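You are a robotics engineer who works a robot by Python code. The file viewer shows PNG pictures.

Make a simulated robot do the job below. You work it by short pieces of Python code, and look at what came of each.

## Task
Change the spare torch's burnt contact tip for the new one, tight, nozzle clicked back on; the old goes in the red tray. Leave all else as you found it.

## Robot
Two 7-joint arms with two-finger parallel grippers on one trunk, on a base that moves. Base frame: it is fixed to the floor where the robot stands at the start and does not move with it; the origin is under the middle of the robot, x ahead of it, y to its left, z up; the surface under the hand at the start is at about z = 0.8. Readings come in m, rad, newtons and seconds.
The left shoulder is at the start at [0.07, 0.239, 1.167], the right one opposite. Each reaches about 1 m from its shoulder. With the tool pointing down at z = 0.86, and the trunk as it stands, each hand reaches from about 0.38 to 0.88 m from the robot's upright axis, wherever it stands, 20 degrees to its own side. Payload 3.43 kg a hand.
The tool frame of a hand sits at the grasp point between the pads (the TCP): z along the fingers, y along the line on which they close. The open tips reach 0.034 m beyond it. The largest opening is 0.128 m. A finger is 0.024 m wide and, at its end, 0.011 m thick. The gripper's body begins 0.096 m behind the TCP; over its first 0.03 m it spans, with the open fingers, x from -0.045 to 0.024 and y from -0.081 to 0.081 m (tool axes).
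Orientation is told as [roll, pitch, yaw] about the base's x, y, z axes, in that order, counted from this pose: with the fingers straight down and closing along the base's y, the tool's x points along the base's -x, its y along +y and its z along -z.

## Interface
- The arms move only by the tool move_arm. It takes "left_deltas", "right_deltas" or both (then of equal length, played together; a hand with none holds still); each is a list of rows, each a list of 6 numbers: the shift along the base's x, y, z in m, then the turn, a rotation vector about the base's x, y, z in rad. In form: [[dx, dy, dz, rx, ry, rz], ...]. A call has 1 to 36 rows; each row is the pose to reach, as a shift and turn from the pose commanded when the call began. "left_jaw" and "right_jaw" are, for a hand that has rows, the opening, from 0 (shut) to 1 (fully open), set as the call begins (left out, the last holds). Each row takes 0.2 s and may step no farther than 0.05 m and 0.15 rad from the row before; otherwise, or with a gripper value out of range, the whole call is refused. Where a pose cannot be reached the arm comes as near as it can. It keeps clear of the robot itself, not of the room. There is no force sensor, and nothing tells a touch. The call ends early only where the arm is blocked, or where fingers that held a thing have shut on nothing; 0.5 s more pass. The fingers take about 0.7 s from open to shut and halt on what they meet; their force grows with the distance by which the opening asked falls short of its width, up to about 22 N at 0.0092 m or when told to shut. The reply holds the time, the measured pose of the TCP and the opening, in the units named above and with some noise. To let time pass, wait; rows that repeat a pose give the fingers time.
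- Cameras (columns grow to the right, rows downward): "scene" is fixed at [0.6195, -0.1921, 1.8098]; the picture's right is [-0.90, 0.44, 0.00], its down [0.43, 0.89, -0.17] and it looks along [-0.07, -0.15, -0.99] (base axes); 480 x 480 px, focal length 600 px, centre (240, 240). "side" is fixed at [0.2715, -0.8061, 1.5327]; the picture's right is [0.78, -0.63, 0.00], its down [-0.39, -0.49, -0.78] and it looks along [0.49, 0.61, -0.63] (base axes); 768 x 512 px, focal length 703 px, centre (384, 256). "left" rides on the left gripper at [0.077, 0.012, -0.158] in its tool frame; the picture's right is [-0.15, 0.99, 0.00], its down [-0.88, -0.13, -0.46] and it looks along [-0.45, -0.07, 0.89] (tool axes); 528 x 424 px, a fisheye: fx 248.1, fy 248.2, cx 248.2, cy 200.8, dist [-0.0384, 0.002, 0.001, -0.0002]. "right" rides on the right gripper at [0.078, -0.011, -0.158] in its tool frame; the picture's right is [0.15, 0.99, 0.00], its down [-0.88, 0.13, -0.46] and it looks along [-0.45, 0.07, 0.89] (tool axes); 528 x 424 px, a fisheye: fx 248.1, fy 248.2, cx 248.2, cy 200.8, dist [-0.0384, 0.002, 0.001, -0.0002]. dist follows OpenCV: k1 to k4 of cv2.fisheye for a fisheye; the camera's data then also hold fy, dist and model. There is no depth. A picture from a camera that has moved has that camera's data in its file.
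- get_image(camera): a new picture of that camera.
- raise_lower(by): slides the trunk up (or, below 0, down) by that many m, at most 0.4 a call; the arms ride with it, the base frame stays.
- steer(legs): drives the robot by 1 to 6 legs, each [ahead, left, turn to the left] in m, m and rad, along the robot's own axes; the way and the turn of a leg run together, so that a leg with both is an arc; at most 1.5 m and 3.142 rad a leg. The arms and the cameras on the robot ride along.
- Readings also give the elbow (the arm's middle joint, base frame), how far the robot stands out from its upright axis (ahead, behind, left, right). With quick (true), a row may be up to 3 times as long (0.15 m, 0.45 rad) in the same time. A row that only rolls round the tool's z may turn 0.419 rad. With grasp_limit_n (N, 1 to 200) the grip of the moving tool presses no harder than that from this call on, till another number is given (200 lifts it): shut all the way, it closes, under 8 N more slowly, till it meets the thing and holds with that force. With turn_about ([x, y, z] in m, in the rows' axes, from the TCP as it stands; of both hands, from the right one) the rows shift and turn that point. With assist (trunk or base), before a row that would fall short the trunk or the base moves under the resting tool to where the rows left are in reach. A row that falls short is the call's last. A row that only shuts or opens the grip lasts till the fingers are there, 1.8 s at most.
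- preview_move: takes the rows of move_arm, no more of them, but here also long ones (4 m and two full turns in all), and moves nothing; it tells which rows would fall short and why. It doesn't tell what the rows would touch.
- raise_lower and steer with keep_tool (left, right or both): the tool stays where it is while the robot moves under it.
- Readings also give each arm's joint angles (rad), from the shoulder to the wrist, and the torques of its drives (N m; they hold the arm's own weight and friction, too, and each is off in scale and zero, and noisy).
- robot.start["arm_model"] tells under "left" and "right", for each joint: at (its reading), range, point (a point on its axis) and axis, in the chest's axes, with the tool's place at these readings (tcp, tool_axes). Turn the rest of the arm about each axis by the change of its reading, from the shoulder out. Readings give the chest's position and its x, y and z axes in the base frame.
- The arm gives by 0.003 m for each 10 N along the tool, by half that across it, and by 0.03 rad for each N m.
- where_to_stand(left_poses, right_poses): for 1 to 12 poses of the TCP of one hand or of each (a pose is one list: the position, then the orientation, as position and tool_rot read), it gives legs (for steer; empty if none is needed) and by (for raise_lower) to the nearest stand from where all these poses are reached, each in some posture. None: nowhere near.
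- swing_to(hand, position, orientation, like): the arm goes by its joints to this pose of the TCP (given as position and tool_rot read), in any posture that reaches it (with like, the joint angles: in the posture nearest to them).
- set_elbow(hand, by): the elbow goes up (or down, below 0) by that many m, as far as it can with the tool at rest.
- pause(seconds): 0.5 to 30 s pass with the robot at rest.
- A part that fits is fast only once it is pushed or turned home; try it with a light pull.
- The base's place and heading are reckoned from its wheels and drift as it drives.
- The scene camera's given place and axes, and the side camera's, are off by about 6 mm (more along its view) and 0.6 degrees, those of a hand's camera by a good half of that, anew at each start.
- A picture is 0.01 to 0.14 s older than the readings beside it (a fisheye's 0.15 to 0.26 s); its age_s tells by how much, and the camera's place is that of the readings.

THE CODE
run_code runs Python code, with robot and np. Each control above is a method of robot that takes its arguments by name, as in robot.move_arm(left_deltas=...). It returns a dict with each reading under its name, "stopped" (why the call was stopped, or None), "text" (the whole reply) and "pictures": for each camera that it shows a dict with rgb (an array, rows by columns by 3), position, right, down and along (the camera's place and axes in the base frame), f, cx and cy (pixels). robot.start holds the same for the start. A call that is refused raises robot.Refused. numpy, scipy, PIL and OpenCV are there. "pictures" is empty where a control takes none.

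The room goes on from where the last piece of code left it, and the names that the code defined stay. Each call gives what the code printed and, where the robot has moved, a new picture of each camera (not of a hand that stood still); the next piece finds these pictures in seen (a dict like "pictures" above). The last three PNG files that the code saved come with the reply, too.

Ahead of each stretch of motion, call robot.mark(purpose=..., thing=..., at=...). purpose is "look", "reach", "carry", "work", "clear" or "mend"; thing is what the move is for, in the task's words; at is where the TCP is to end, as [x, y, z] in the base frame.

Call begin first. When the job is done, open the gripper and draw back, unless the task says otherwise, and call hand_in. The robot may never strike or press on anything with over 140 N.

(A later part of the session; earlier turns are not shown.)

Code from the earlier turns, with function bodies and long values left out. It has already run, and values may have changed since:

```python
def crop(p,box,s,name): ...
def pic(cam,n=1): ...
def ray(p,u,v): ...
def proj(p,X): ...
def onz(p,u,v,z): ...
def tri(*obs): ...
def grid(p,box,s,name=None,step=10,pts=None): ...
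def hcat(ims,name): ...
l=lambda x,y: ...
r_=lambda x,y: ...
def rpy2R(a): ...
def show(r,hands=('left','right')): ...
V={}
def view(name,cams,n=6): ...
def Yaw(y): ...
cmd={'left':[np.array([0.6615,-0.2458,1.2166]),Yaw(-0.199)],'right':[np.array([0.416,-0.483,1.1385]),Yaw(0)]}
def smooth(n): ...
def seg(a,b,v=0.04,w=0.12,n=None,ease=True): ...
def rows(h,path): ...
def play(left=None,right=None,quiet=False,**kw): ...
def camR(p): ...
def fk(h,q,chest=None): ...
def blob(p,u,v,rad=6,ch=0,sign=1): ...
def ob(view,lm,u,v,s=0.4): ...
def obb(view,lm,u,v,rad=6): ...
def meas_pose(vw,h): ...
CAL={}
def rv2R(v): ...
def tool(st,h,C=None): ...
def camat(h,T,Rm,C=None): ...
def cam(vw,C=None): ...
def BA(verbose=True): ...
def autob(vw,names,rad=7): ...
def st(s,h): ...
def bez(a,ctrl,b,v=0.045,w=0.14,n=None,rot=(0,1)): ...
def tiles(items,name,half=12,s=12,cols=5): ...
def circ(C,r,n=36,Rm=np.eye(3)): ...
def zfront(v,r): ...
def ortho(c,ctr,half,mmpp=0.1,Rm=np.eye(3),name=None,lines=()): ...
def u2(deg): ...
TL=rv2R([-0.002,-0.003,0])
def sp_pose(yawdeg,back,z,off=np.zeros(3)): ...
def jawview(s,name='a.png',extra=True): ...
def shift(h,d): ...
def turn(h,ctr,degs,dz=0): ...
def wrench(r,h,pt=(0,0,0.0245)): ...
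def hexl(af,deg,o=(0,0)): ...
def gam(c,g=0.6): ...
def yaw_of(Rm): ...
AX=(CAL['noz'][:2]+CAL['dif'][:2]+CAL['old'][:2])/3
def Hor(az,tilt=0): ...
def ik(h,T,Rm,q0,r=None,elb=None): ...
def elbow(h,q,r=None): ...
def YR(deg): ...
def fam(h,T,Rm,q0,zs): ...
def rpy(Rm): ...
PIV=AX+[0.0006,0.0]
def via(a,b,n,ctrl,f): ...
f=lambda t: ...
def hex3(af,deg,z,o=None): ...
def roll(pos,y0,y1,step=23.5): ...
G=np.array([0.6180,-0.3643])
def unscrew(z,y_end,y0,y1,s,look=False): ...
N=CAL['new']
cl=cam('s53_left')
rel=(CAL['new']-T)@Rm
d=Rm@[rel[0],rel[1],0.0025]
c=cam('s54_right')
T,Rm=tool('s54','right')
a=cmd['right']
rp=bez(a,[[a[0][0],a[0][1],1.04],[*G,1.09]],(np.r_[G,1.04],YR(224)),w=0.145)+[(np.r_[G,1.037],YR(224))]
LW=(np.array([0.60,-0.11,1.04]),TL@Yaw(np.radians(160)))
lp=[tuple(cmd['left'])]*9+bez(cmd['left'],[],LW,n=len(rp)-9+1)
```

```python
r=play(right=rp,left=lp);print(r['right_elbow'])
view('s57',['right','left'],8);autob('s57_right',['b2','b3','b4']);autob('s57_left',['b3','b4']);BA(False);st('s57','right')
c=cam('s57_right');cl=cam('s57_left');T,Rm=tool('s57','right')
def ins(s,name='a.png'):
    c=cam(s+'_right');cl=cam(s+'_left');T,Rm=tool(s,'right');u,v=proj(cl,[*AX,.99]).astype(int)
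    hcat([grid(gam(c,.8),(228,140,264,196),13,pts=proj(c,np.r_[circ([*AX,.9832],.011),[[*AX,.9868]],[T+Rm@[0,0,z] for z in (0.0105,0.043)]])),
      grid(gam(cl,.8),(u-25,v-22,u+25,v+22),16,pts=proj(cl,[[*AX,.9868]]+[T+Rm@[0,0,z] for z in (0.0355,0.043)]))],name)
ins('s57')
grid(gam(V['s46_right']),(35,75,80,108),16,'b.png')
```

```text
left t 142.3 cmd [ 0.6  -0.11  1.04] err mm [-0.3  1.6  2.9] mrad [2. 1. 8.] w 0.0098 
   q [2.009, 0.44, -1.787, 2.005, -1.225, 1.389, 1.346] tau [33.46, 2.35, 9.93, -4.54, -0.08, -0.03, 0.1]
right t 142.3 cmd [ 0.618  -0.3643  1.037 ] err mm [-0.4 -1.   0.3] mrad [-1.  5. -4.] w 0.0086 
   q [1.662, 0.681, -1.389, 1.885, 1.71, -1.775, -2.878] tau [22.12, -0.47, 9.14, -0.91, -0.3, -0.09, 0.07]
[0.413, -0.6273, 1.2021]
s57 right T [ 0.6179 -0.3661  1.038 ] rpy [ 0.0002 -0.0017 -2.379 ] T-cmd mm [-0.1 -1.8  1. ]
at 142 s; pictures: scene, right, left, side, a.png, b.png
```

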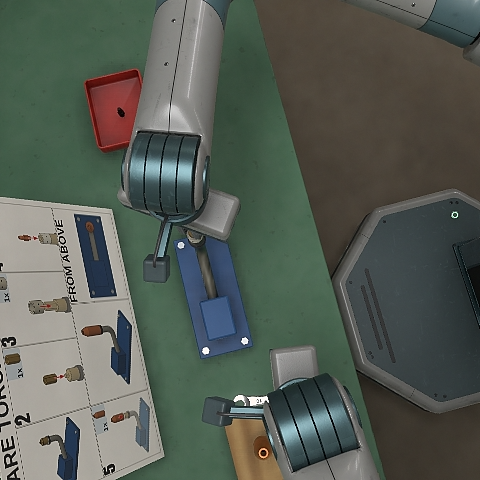

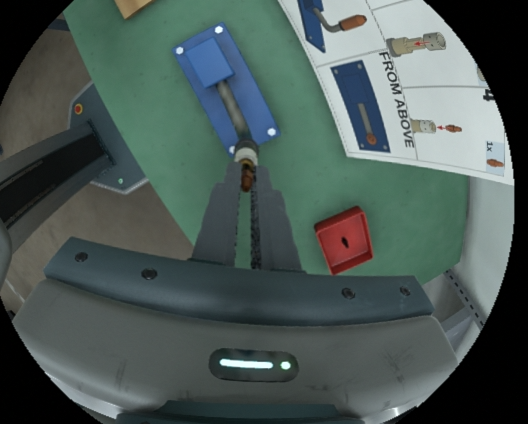

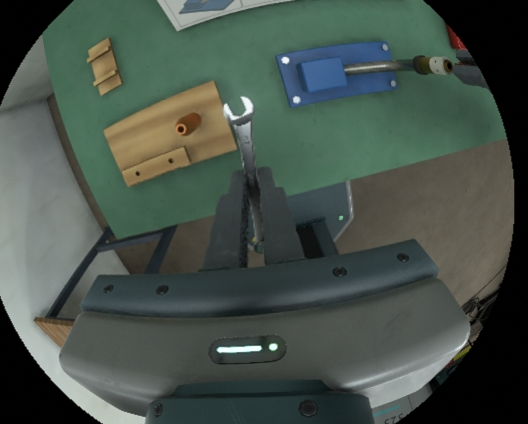

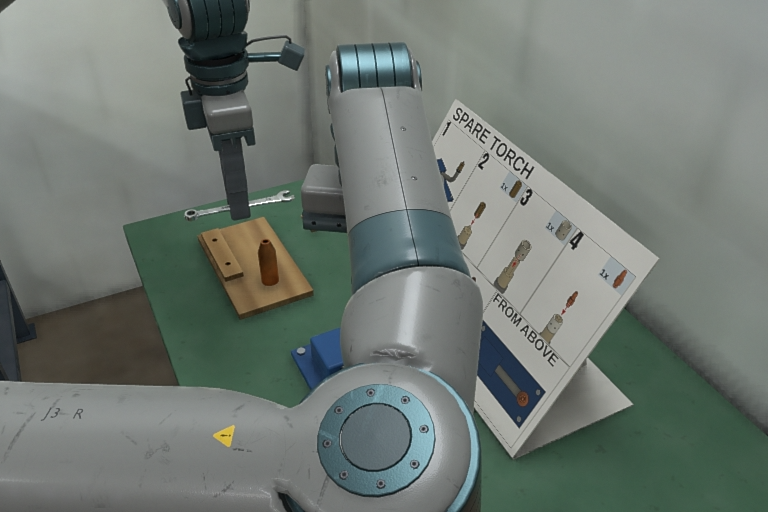

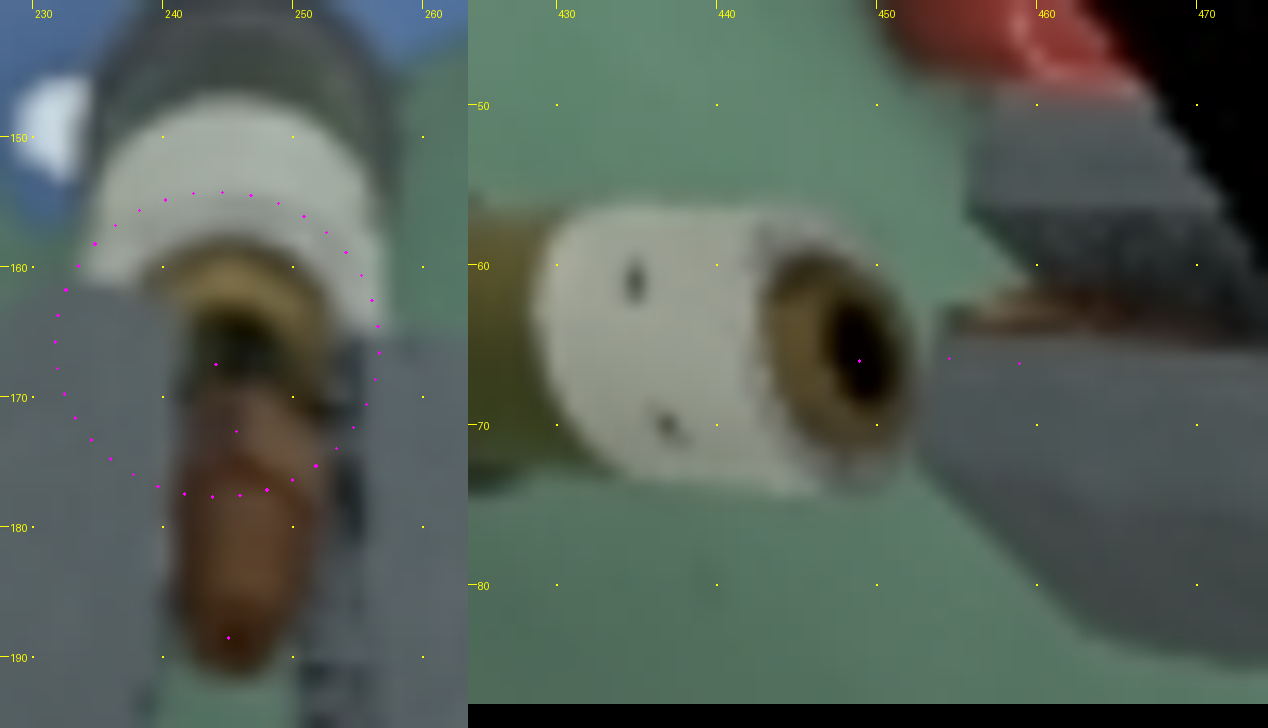

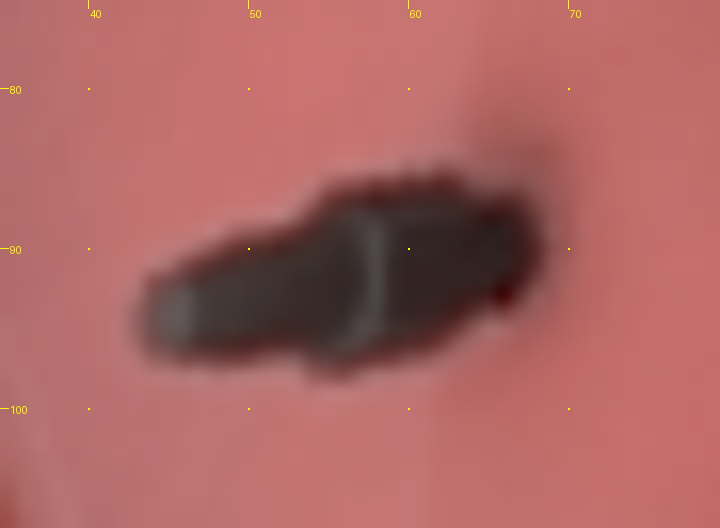

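```python
Gn=G+[0.0002,0.0006]
r=play(right=[(np.r_[Gn,z],YR(224)) for z in (1.034,1.032,1.0315)]);print(wrench(r,'right'))
view('s58',['right','left'],6);autob('s58_right',['b2','b3','b4']);autob('s58_left',['b3','b4']);BA(False);st('s58','right')
ins('s58')
```

```text
right t 143.4 cmd [ 0.6182 -0.3637  1.0315] err mm [0.5 0.6 0.2] mrad [-1.  5. -4.] w 0.0086 
   q [1.651, 0.677, -1.393, 1.888, 1.7, -1.768, -2.873] tau [22.81, 0.77, 8.75, -0.8, -0.15, -0.07, 0.07]
(array([0.1431, 0.311 , 0.0287]), np.float64(0.028899103413476127))
s58 right T [ 0.6185 -0.3635  1.032 ] rpy [ 0.0012 -0.0016 -2.3788] T-cmd mm [0.3 0.2 0.5]
at 143 s; pictures: scene, right, side, a.png
```

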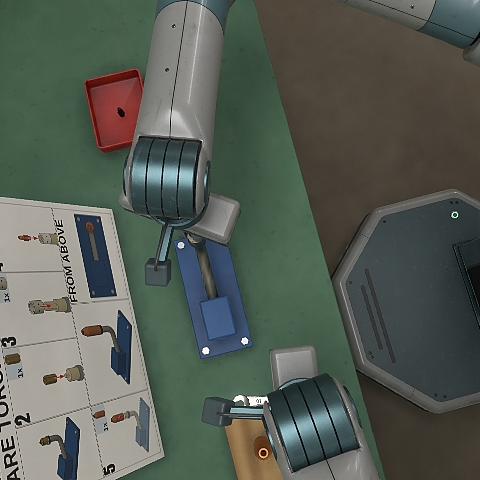

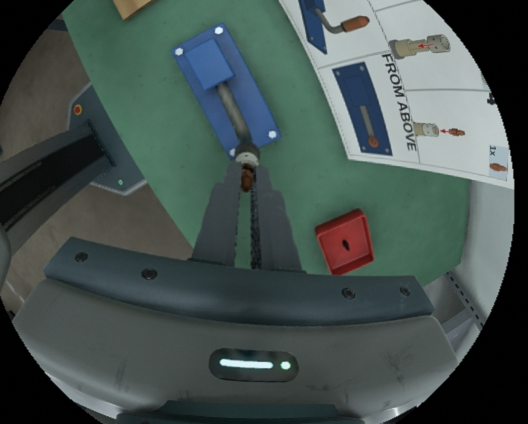

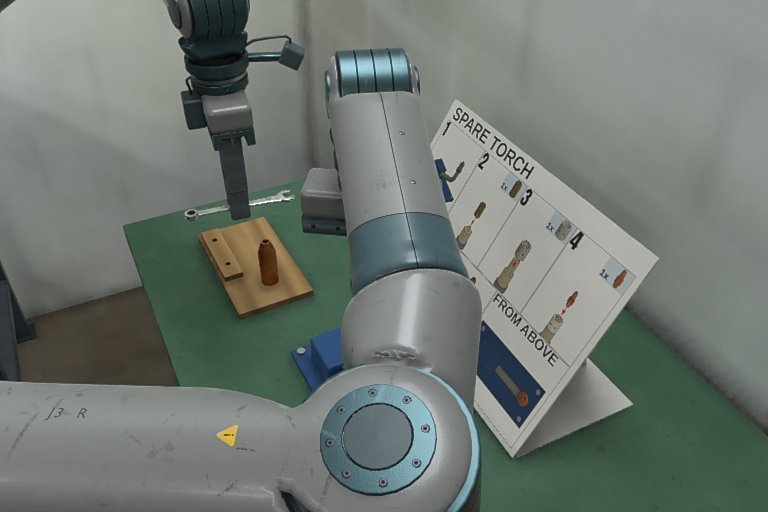

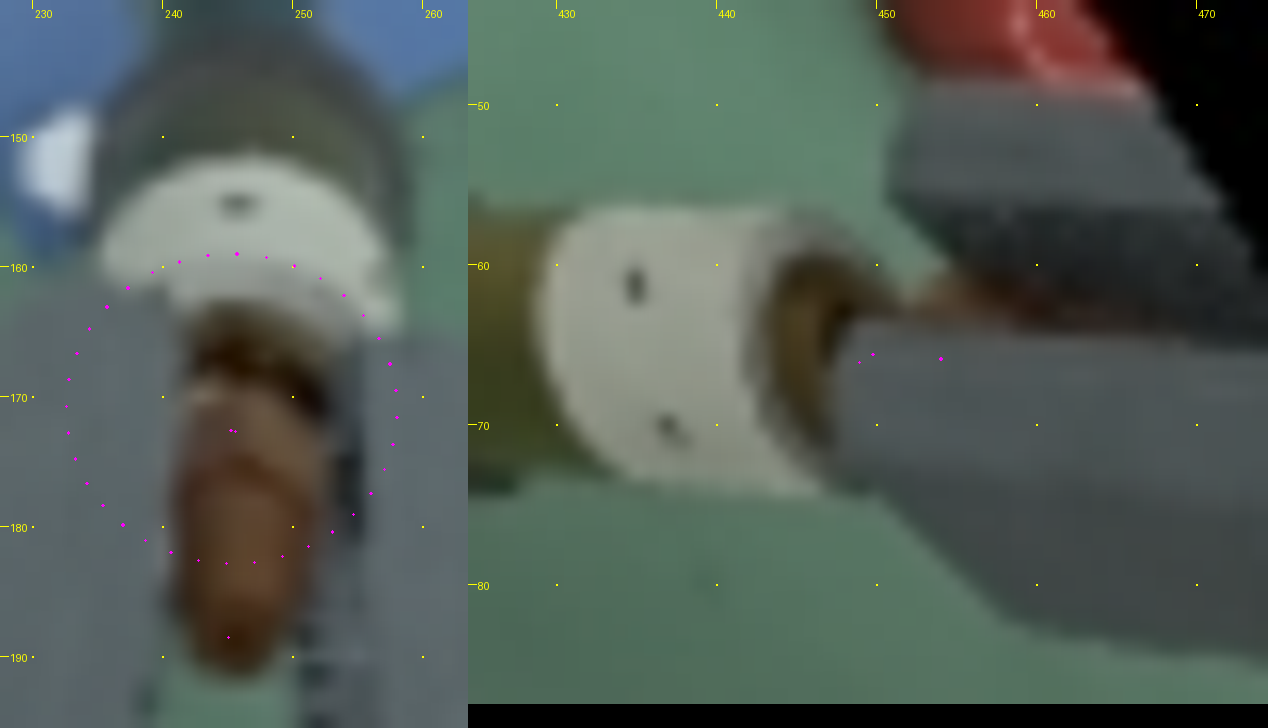

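```python
Gn=G+[0.0,0.0001]
r=play(right=[(np.r_[Gn,z],YR(224)) for z in (1.0305,1.029,1.027,1.025)]);print(wrench(r,'right'))
view('s59',['right','left'],6);autob('s59_right',['b2','b3','b4']);autob('s59_left',['b3','b4']);BA(False);st('s59','right')
ins('s59')
```

```text
right t 144.4 cmd [ 0.618  -0.3642  1.025 ] err mm [ 0.1 -0.4  1.7] mrad [-2.  4. -5.] w 0.0086 
   q [1.644, 0.679, -1.395, 1.894, 1.691, -1.765, -2.871] tau [20.55, -0.33, 8.07, 0.3, 0.34, 0.34, 0.13]
(array([-0.7358,  2.6685, -0.0314]), np.float64(-0.03097272094789301))
s59 right T [ 0.618  -0.3637  1.0277] rpy [ 0.0009 -0.0024 -2.3799] T-cmd mm [-0.   0.5  2.7]
at 144 s; pictures: scene, right, side, a.png
```

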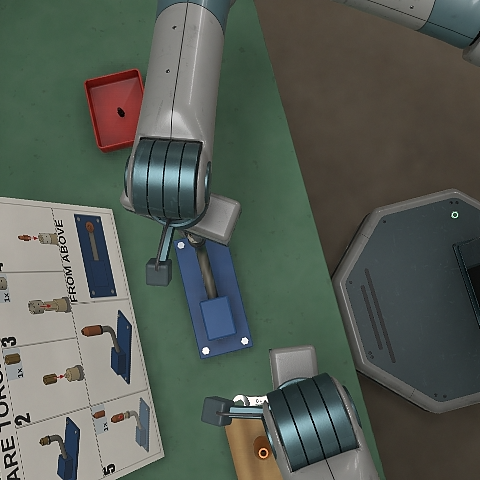

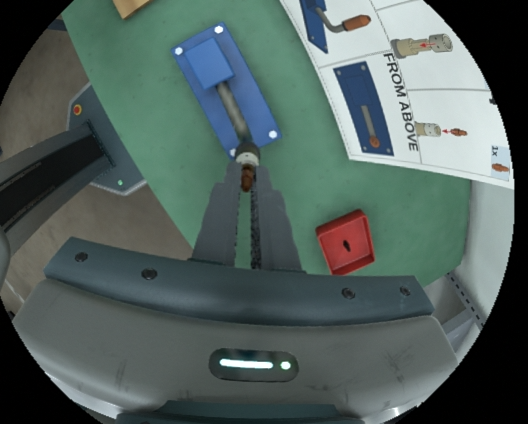

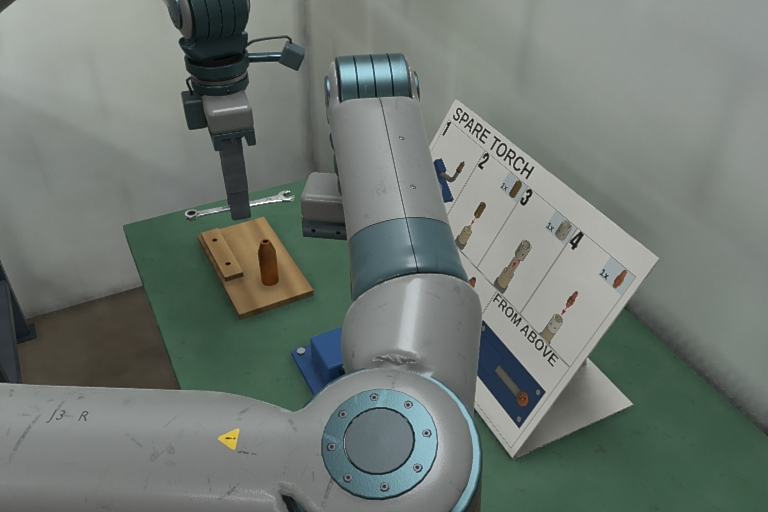

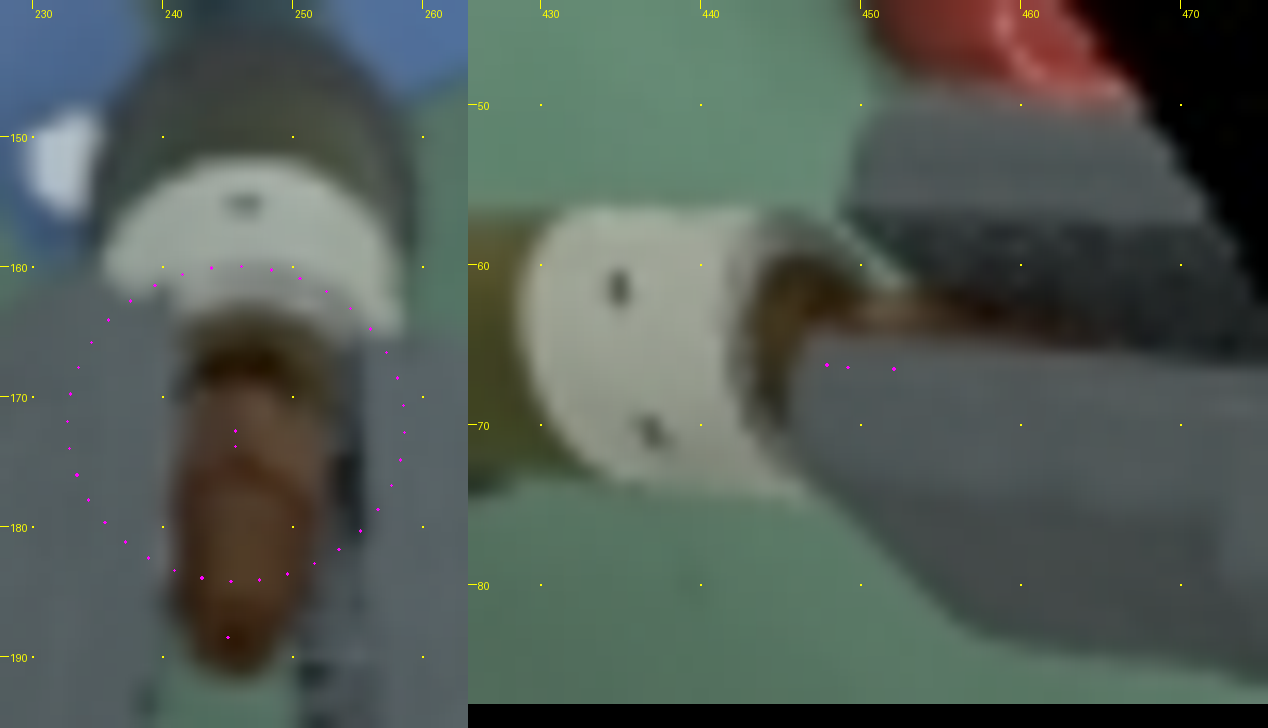

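```python
robot.mark(purpose='work',thing='new contact tip',at=[*AX,1.023])
P_=np.r_[G+[0,-0.0001],1.0243]
p=[(P_,YR(224))]+roll(P_,224,-105)
print(robot.preview_move(right_deltas=rows('right',p))['text'])
r=play(right=p);print(wrench(r,'right'))
view('s60',['right','left'],6);autob('s60_right',['b1','b3','b4']);autob('s60_left',['b3','b4']);BA(False);st('s60','right')
ins('s60')
```

```text
every row is in reach
right t 148.0 cmd [ 0.618  -0.3644  1.0243] err mm [-0.3 -0.1  1.4] mrad [-3. -0.  1.] w 0.0086 
   q [1.871, 0.682, -1.716, 1.897, 1.796, -1.543, 2.827] tau [20.14, -1.58, 6.05, -2.1, 0.19, -0.15, 0.13]
(array([-1.1229,  0.7669, -0.0313]), np.float64(-0.03195874746259496))
s60 right T [ 0.6168 -0.3643  1.026 ] rpy [ 0.0039 -0.0035 -1.8195] T-cmd mm [-1.2  0.1  1.7]
at 148 s; pictures: scene, right, side, a.png
```

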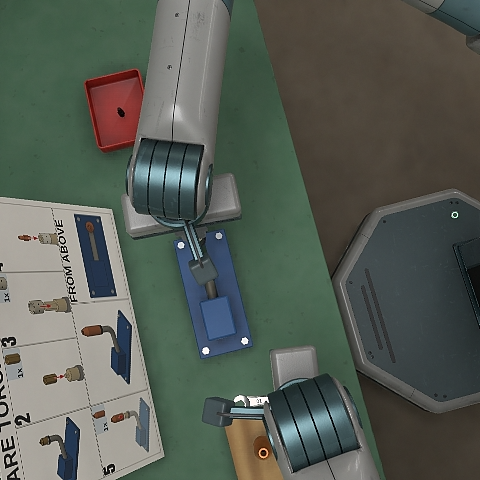

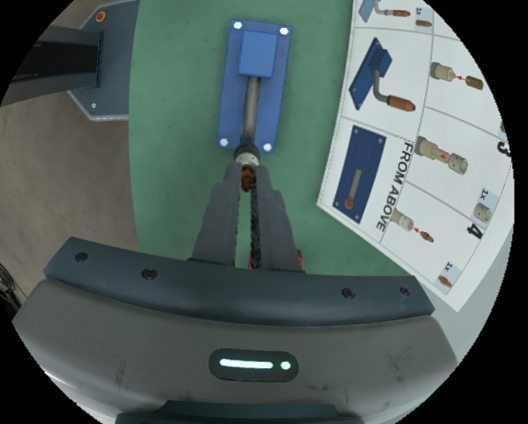

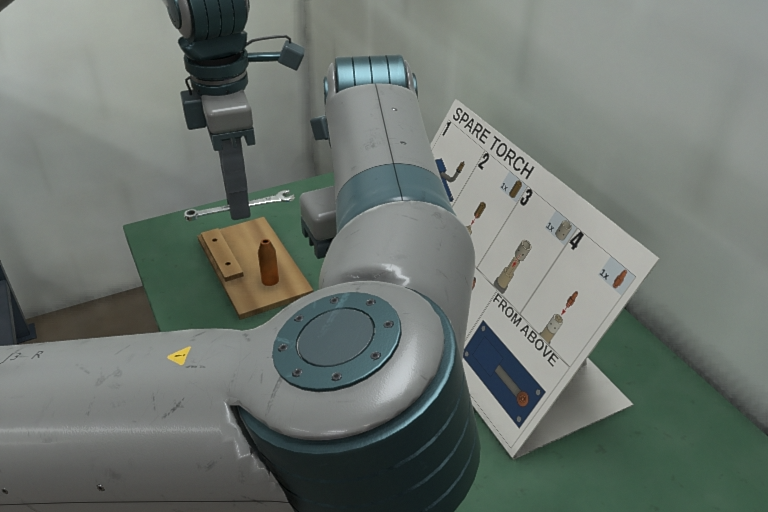

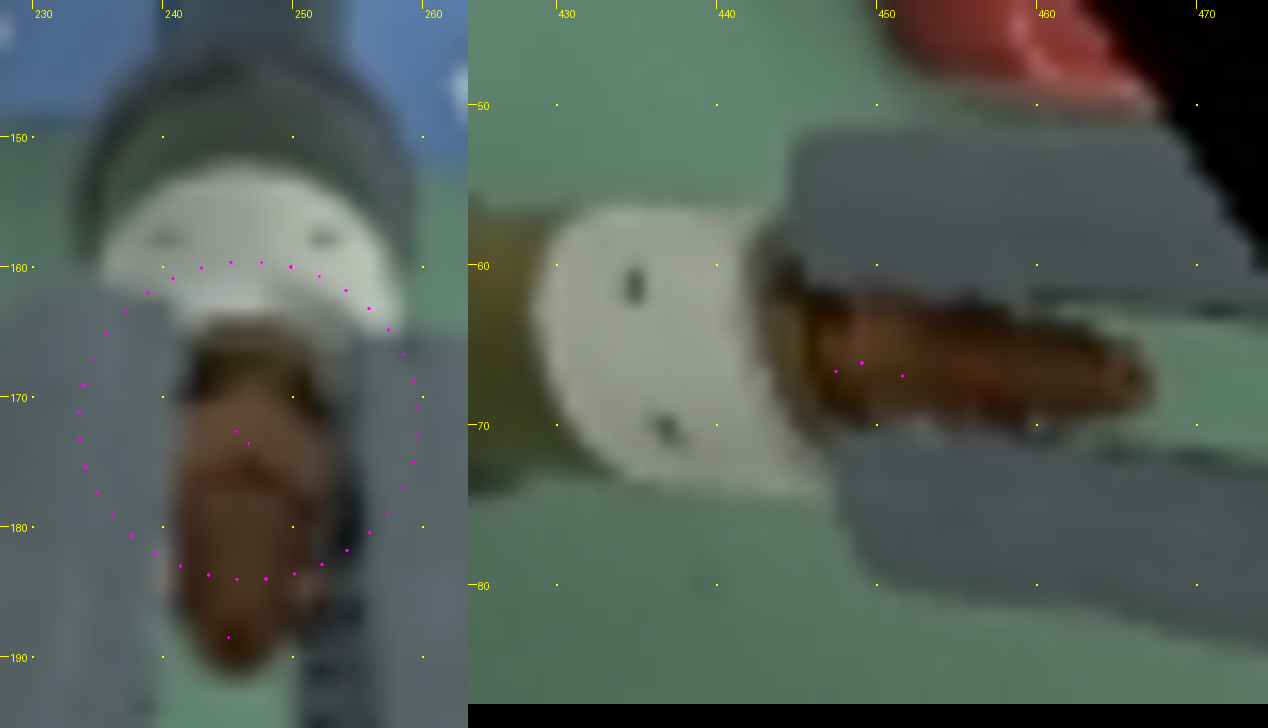

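```python
r=play(right=[(np.r_[G,1.0295],YR(-105))]);print(wrench(r,'right'))
```

```text
right t 148.8 cmd [ 0.618  -0.3643  1.0295] err mm [-0.3 -0.4 -3.7] mrad [-0.  1.  1.] w 0.0086 
   q [1.871, 0.684, -1.712, 1.899, 1.799, -1.545, 2.831] tau [26.09, -1.06, 12.4, -1.53, 0.47, 0.1, 0.22]
(array([-1.4981,  2.1515, -0.1214]), np.float64(-0.12261248104074622))
at 149 s; pictures: scene, side
```

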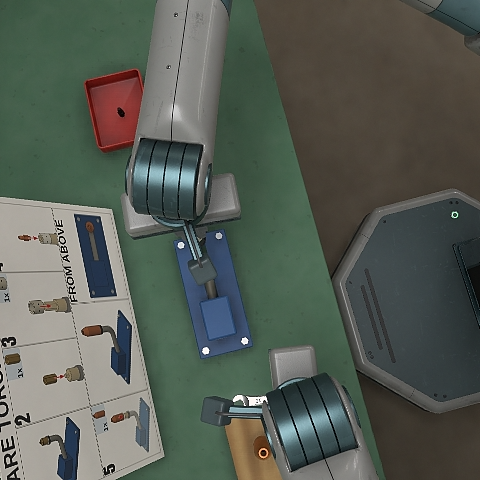

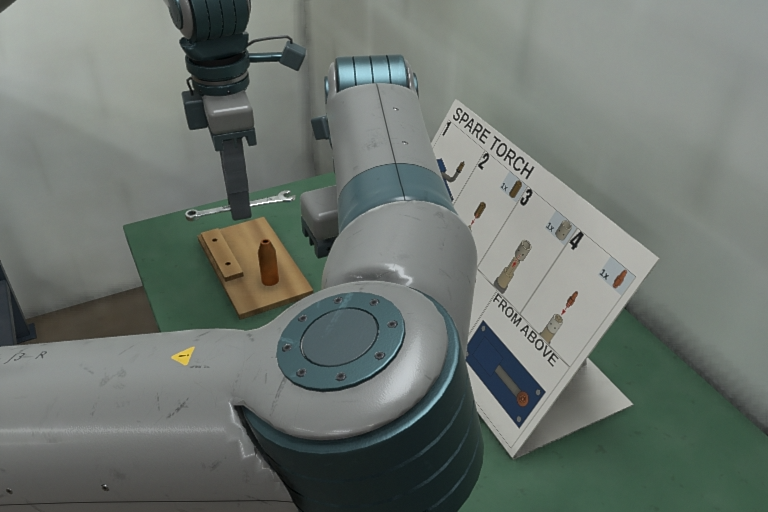

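```python
def screw(z,y_end,y0,y1,s):
    P_=np.r_[G,z]
    r=play(right=[(P_,YR(y_end))]*2+roll(P_,y_end,y0),right_jaw=0.17)
    r=play(right=[(P_,YR(y0))],right_jaw=0)
    P2=P_-[0,0,0.001*(y0-y1)/300]
    r=play(right=[(P2,YR(y0))]+roll(P2,y0,y1));print(wrench(r,'right'))
    view(s,['right','left'],5);st(s,'right');return r
r=screw(1.0255,-105,195,-105,'s61')
if r['right_gripper_width']<0.0092 and wrench(r,'right')[1]>-0.15:
    r=screw(1.0245,-105,195,-105,'s62')
ks=[s for s in ['s60','s61','s62'] if s+'_left' in V]
hcat([grid(gam(V[s+'_left'],.7),(436,52,472,82),14) for s in ks],'a.png')
```

```text
right t 152.4 cmd [ 0.618  -0.3643  1.0255] err mm [-0.2  0.  -0.1] mrad [ 2.  1. -3.] w 0.0223 
   q [1.655, 0.684, -1.417, 1.895, 1.696, -1.742, -2.37] tau [22.13, 0.47, 8.58, -1.22, -0.18, -0.23, 0.12]
right t 153.0 cmd [ 0.618  -0.3643  1.0255] err mm [-0.1 -0.5 -0.1] mrad [ 3.  4. -1.] w 0.0089 
   q [1.655, 0.684, -1.415, 1.894, 1.698, -1.744, -2.374] tau [22.15, 0.66, 8.77, -0.97, -0.22, -0.17, 0.06]
right t 156.4 cmd [ 0.618  -0.3643  1.0245] err mm [-0.3  0.1  0.6] mrad [-3.  1. -2.] w 0.0089 
   q [1.866, 0.684, -1.71, 1.901, 1.792, -1.545, 2.836] tau [21.79, -0.76, 7.77, -0.76, 0.56, -0.13, 0.03]
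(array([-2.2914,  1.5972,  0.0686]), np.float64(0.06799333160935458))
s61 right T [ 0.6178 -0.3638  1.0253] rpy [ 0.0026 -0.0029 -1.8366] T-cmd mm [-0.2  0.5  0.8]
right t 160.3 cmd [ 0.618  -0.3643  1.0245] err mm [ 1.2 -1.   0.6] mrad [2. 1. 1.] w 0.0218 
   q [1.658, 0.684, -1.424, 1.894, 1.696, -1.738, -2.377] tau [22.33, 0.01, 8.46, -0.75, -0.08, -0.22, 0.08]
right t 160.8 cmd [ 0.618  -0.3643  1.0245] err mm [ 0.9 -0.9  0.6] mrad [3. 2. 2.] w 0.0089 
   q [1.658, 0.684, -1.424, 1.895, 1.696, -1.738, -2.377] tau [22.64, 1.23, 8.18, -0.54, 0.19, -0.22, 0.16]
right t 164.3 cmd [ 0.618  -0.3643  1.0235] err mm [0.  1.2 1.1] mrad [ 1. -1. -2.] w 0.0089 
   q [1.855, 0.686, -1.698, 1.899, 1.789, -1.55, 2.836] tau [23.23, -0.12, 8.99, -1.6, 0.13, -0.36, 0.1]
(array([-1.3703, -0.0374, -0.0013]), np.float64(-0.00010343192088446934))
s62 right T [ 0.6182 -0.3638  1.0241] rpy [ 0.0025  0.0005 -1.8352] T-cmd mm [0.2 0.5 0.6]
at 164 s; pictures: scene, side, a.png
```

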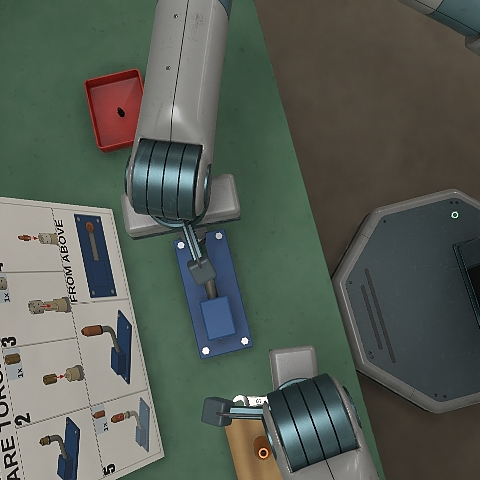

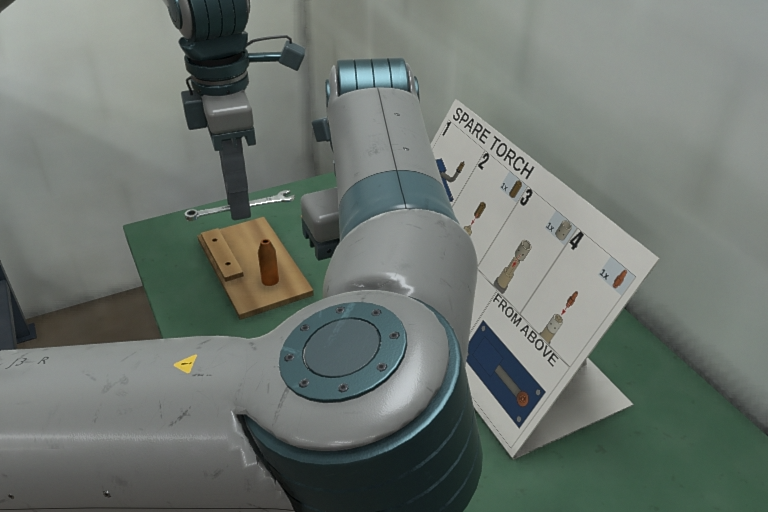

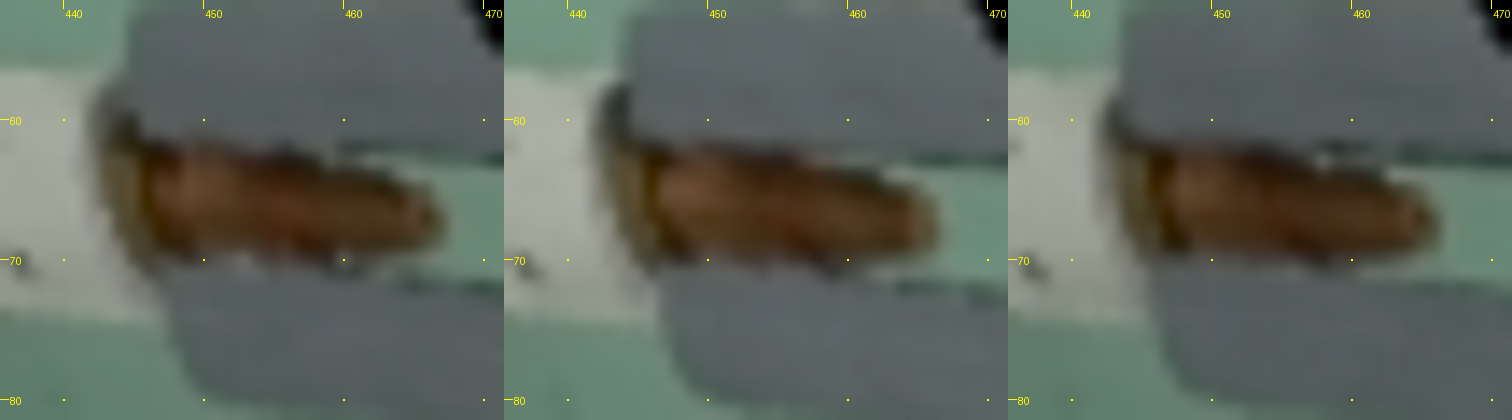

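```python
r=screw(1.0238,-105,195,-105,'s63')
hcat([grid(gam(V[s+'_left'],.7),(436,52,472,82),14) for s in ['s61','s62','s63']],'a.png')
```

```text
right t 168.2 cmd [ 0.618  -0.3643  1.0238] err mm [-1.3 -0.4 -0.3] mrad [ 4.  5. -2.] w 0.0222 
   q [1.642, 0.686, -1.408, 1.901, 1.689, -1.747, -2.37] tau [22.5, 0.11, 8.86, -1.13, -0.14, -0.21, 0.06]
right t 168.8 cmd [ 0.618  -0.3643  1.0238] err mm [-1.4 -0.6 -0.3] mrad [ 1. -2. -1.] w 0.009 
   q [1.642, 0.686, -1.408, 1.904, 1.684, -1.745, -2.368] tau [21.64, -0.56, 8.5, -0.8, 0.48, 0.13, 0.15]
right t 172.1 cmd [ 0.618  -0.3643  1.0228] err mm [ 0.3 -1.2 -0.3] mrad [-4.  2. -3.] w 0.009 
   q [1.854, 0.686, -1.698, 1.899, 1.785, -1.553, 2.836] tau [23.27, -1.95, 9.04, -1.39, 0.16, 0.48, 0.1]
(array([ 0.2767,  2.7373, -0.0013]), np.float64(0.0005350132198896156))
s63 right T [ 0.618  -0.3656  1.0227] rpy [ 0.0018 -0.0051 -1.8366] T-cmd mm [ 0.  -1.3 -0.1]
at 172 s; pictures: scene, side, a.png
```

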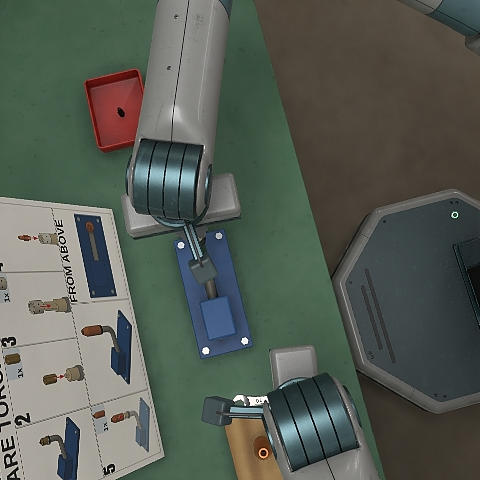

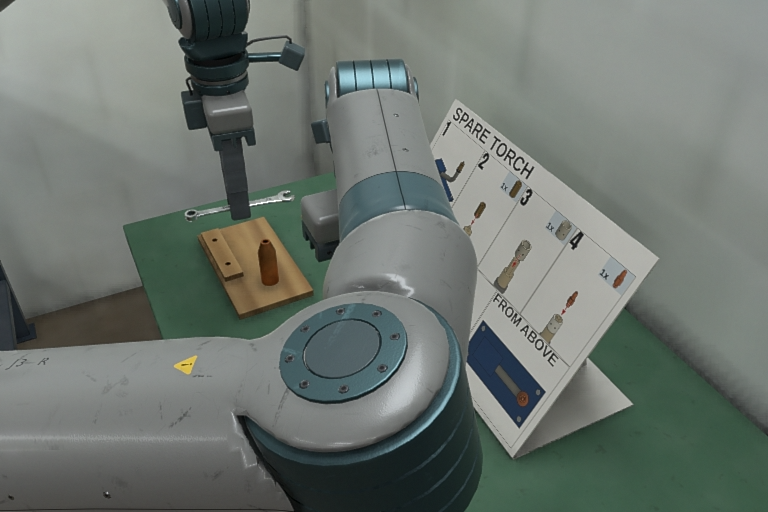

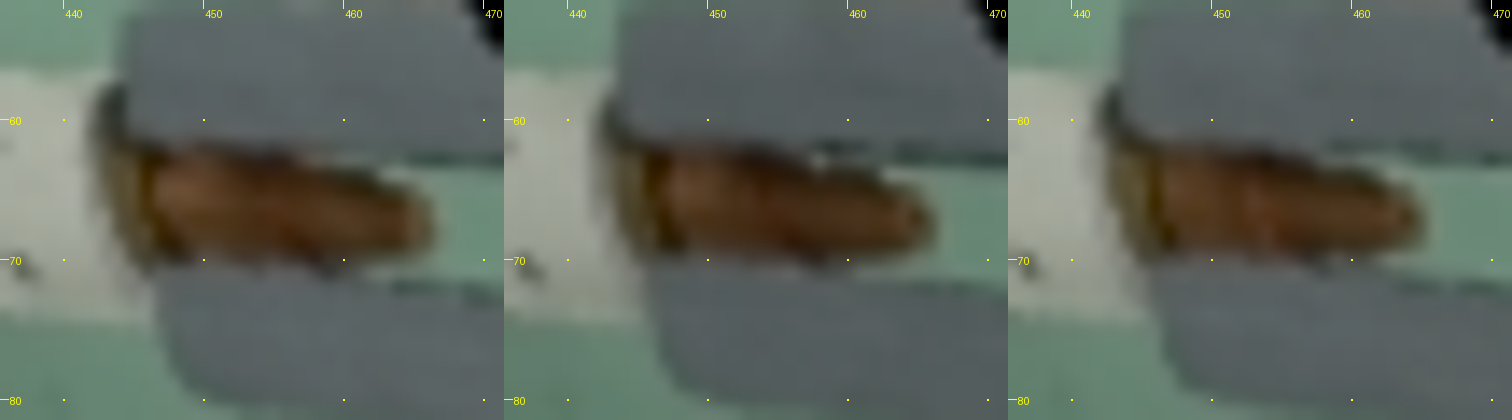

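```python
P_=np.r_[G,1.0232]
r=play(right=[(P_,YR(-105))]*2+roll(P_,-105,195),right_jaw=0.17,quiet=True)
r=play(right=[(P_,YR(195))],right_jaw=0);w0=r['right_gripper_width']
y=195
for y1 in (125,78,40,17,5,-5,-13):
    r=play(right=roll(P_,y,y1),quiet=True);y=y1
    tq=wrench(r,'right')[1];lag=np.degrees(r['right_tool_rot'][2])-y
    print(y,round(tq,3),r['right_gripper_width'],round(lag,2),r['right_position'],r['right_joint torques'])
    if tq<-0.15 or r['right_gripper_width']>w0+0.0003: break
view('s64',['right','left'],5)
hcat([grid(gam(V['s64_left'],.7),(436,52,472,82),14),grid(gam(V['s64_right'],.7),(228,145,264,196),13)],'a.png')
```

```text
right t 176.5 cmd [ 0.618  -0.3643  1.0232] err mm [-0.1 -1.3 -0.1] mrad [ 0. -2. -0.] w 0.0088 
   q [1.648, 0.686, -1.415, 1.901, 1.688, -1.742, -2.372] tau [21.87, 0.27, 8.88, -1.47, -0.22, -0.27, 0.02]
125 -0.071 0.0088 0.02 [0.6182, -0.3654, 1.0229] [24.25, 0.68, 9.48, -1.33, -0.46, -0.38, 0.17]
78 -0.06 0.0088 0.04 [0.6183, -0.3654, 1.0227] [23.84, 0.57, 9.55, -1.97, -0.55, -0.26, 0.16]
40 0.026 0.0088 -0.01 [0.6183, -0.3653, 1.0226] [23.49, 0.15, 9.79, -0.55, 0.38, -0.33, 0.07]
17 -0.101 0.0088 0.25 [0.6171, -0.3646, 1.0218] [24.03, -0.49, 9.65, -1.93, -0.1, -0.24, 0.2]
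5 -0.07 0.0088 0.27 [0.6171, -0.3647, 1.0218] [25.81, 0.77, 10.06, -1.68, -0.54, -0.32, 0.17]
-5 -0.153 0.0089 0.07 [0.617, -0.3647, 1.0222] [24.09, 0.68, 10.36, -0.99, 0.21, -0.34, 0.25]
at 182 s; pictures: scene, right, side, a.png
```

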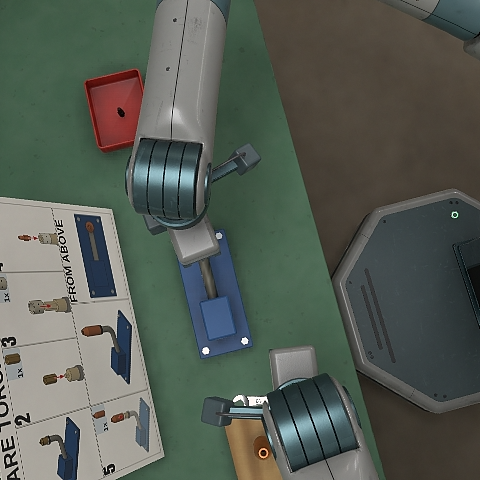

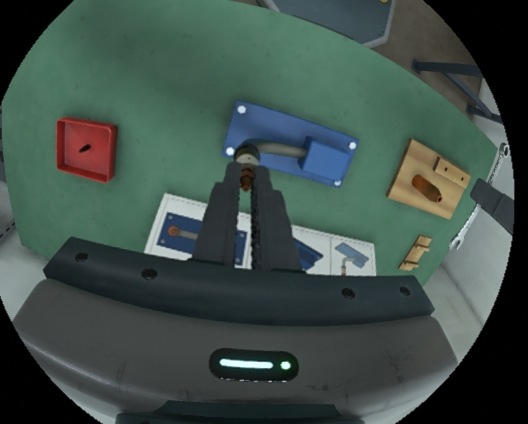

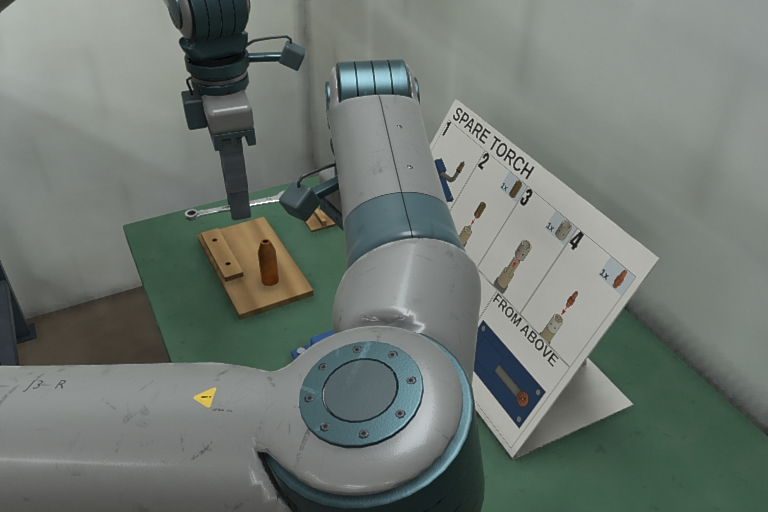

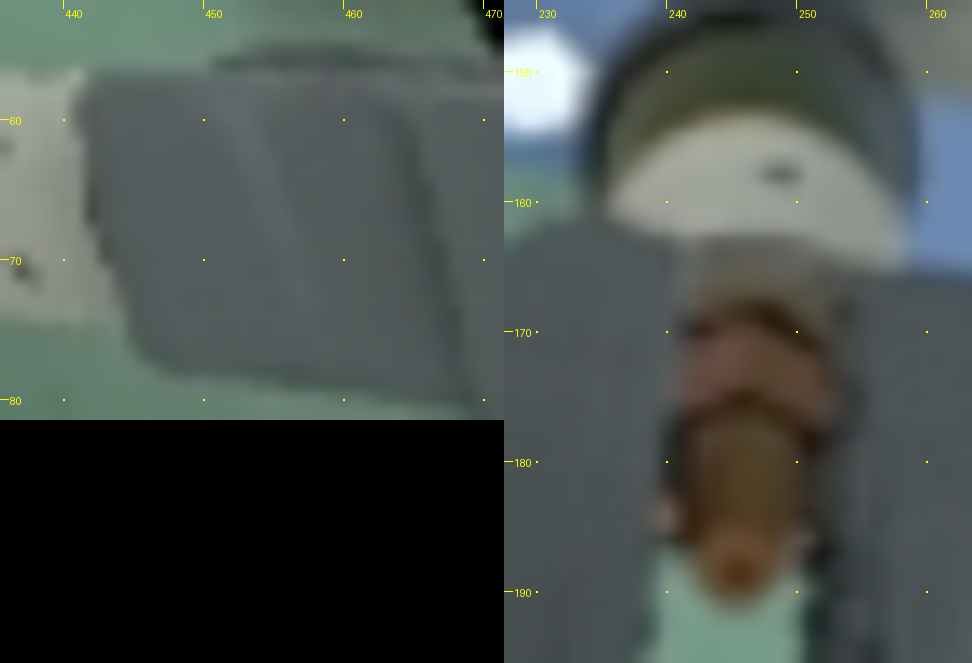

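```python
P_=np.r_[G,1.0226]
for y1 in (-11,-17,-23,-30,-38,-46):
    r=play(right=[(P_,YR(y1))],quiet=True);y=y1
    tq=wrench(r,'right')[1];lag=np.degrees(r['right_tool_rot'][2])-y
    print(y,round(tq,3),r['right_gripper_width'],round(lag,2),r['right_position'],r['right_joint torques'])
    if tq<-0.28 or r['right_gripper_width']>w0+0.00025: break
view('s65',['right','left'],5)
hcat([grid(gam(V[s+'_right'],.7),(228,145,264,196),13) for s in ['s64','s65']],'a.png')
```

```text
-11 -0.161 0.0098 0.11 [0.6177, -0.3639, 1.0227] [22.94, 0.31, 8.12, -1.86, 0.36, -0.29, 0.26]
at 183 s; pictures: scene, right, side, a.png
```

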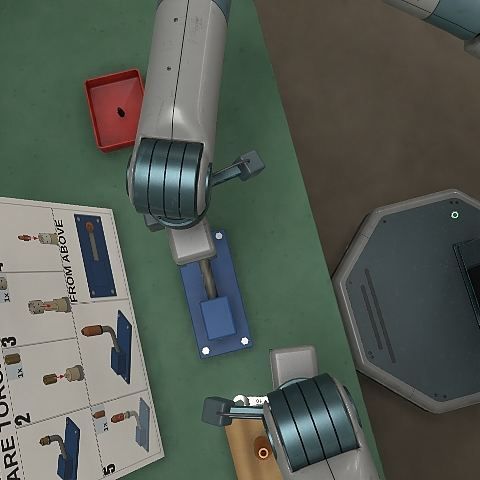

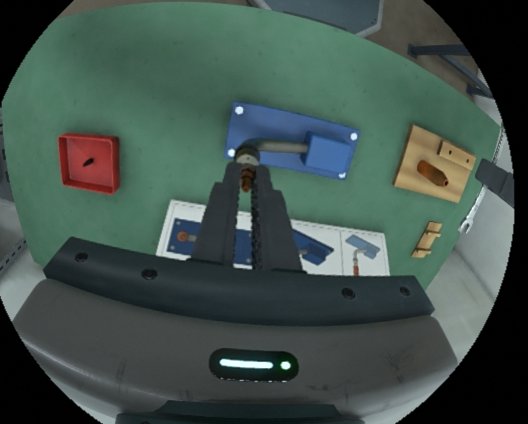

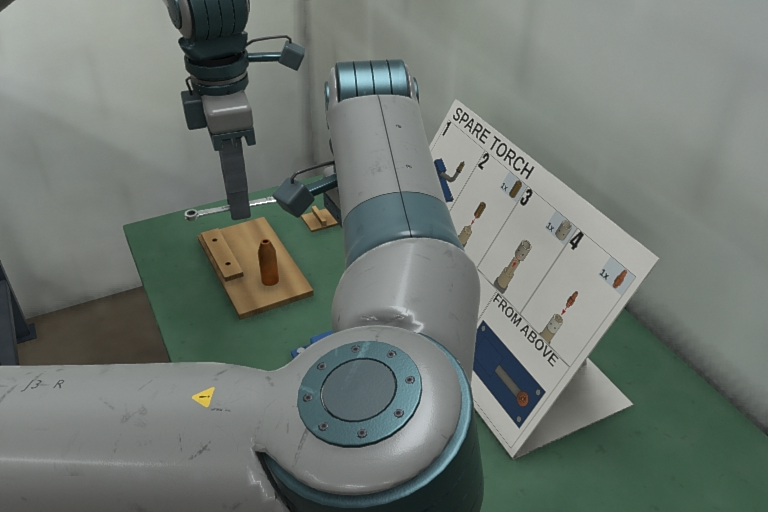

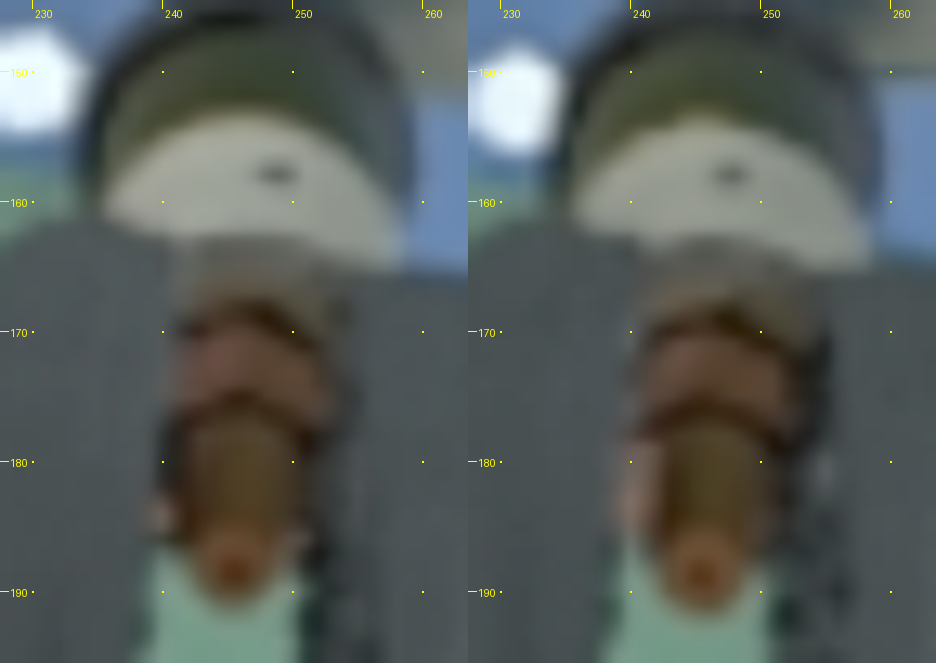

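```python
RPARK=(np.array([0.56,-0.63,0.93]),YR(-11))
robot.mark(purpose='clear',thing='new contact tip',at=RPARK[0].tolist())
a=(np.r_[G,1.056],YR(-11))
r=play(right=[(np.r_[G,1.023],YR(-10)),(np.r_[G,1.026],YR(-10)),(np.r_[G,1.04],YR(-11)),a],right_jaw=0.3)
Q=rv2R([0,0,np.radians(9)]);pv=np.r_[PIV,0]
ON2=(pv+Q@(np.array([0.6174,-0.3017,1.015])-pv),TL@Yaw(np.radians(99.2)))
lt=(ON2[0]+0.0168*u2(116),ON2[1])
robot.mark(purpose='carry',thing='spanner',at=ON2[0].tolist())
rp=bez(a,[[0.58,-0.55,1.07]],RPARK)
lp=[tuple(cmd['left'])]*2+bez(cmd['left'],[],lt);lp+=lp[-1:];rp+=rp[-1:]*(len(lp)-len(rp))
print(robot.preview_move(left_deltas=rows('left',lp),right_deltas=rows('right',rp))['text'])
r=play(left=lp,right=rp)
view('s66',['left','side','scene'],8);jawview('s66')
autob('s66_left',['b1','b4']);BA(False)
hcat([ortho(gam(cam('s66_left'),.8),[*AX,0.9868],0.012,0.04,lines=[hexl(13,47)]),grid(gam(V['s8_side']),(356,305,390,345),15),grid(gam(V['s66_side']),(356,305,390,345),15)],'b.png')
```

```text
right t 184.5 cmd [ 0.618  -0.3643  1.056 ] err mm [-1.4 -0.4  1.2] mrad [5. 2. 2.] w 0.0387 
   q [1.817, 0.686, -1.557, 1.874, 1.799, -1.672, 1.19] tau [22.73, -0.29, 8.37, -1.76, 0.01, -0.19, 0.11]
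every row is in reach
left t 187.6 cmd [ 0.6003 -0.2875  1.015 ] err mm [-1.4 -0.1  0. ] mrad [-1.  1. -0.] w 0.0098 
   q [1.847, 0.04, -1.681, 1.602, -1.304, 1.463, 0.321] tau [36.2, 3.88, 10.57, -3.56, 0.0, 0.02, 0.03]
right t 187.6 cmd [ 0.56 -0.63  0.93] err mm [-2.9 -0.4 -0.5] mrad [5. 2. 2.] w 0.0387 
   q [1.627, 1.183, -1.641, 1.801, 1.585, -1.546, 0.607] tau [17.75, -0.17, 8.9, -0.13, -0.08, -0.15, 0.05]
s66 yaw 99.2 jaw-axis (lat,along) mm [ 0.5682 16.3871] z 0.9915630690063705
at 188 s; pictures: scene, right, left, side, a.png, b.png
```

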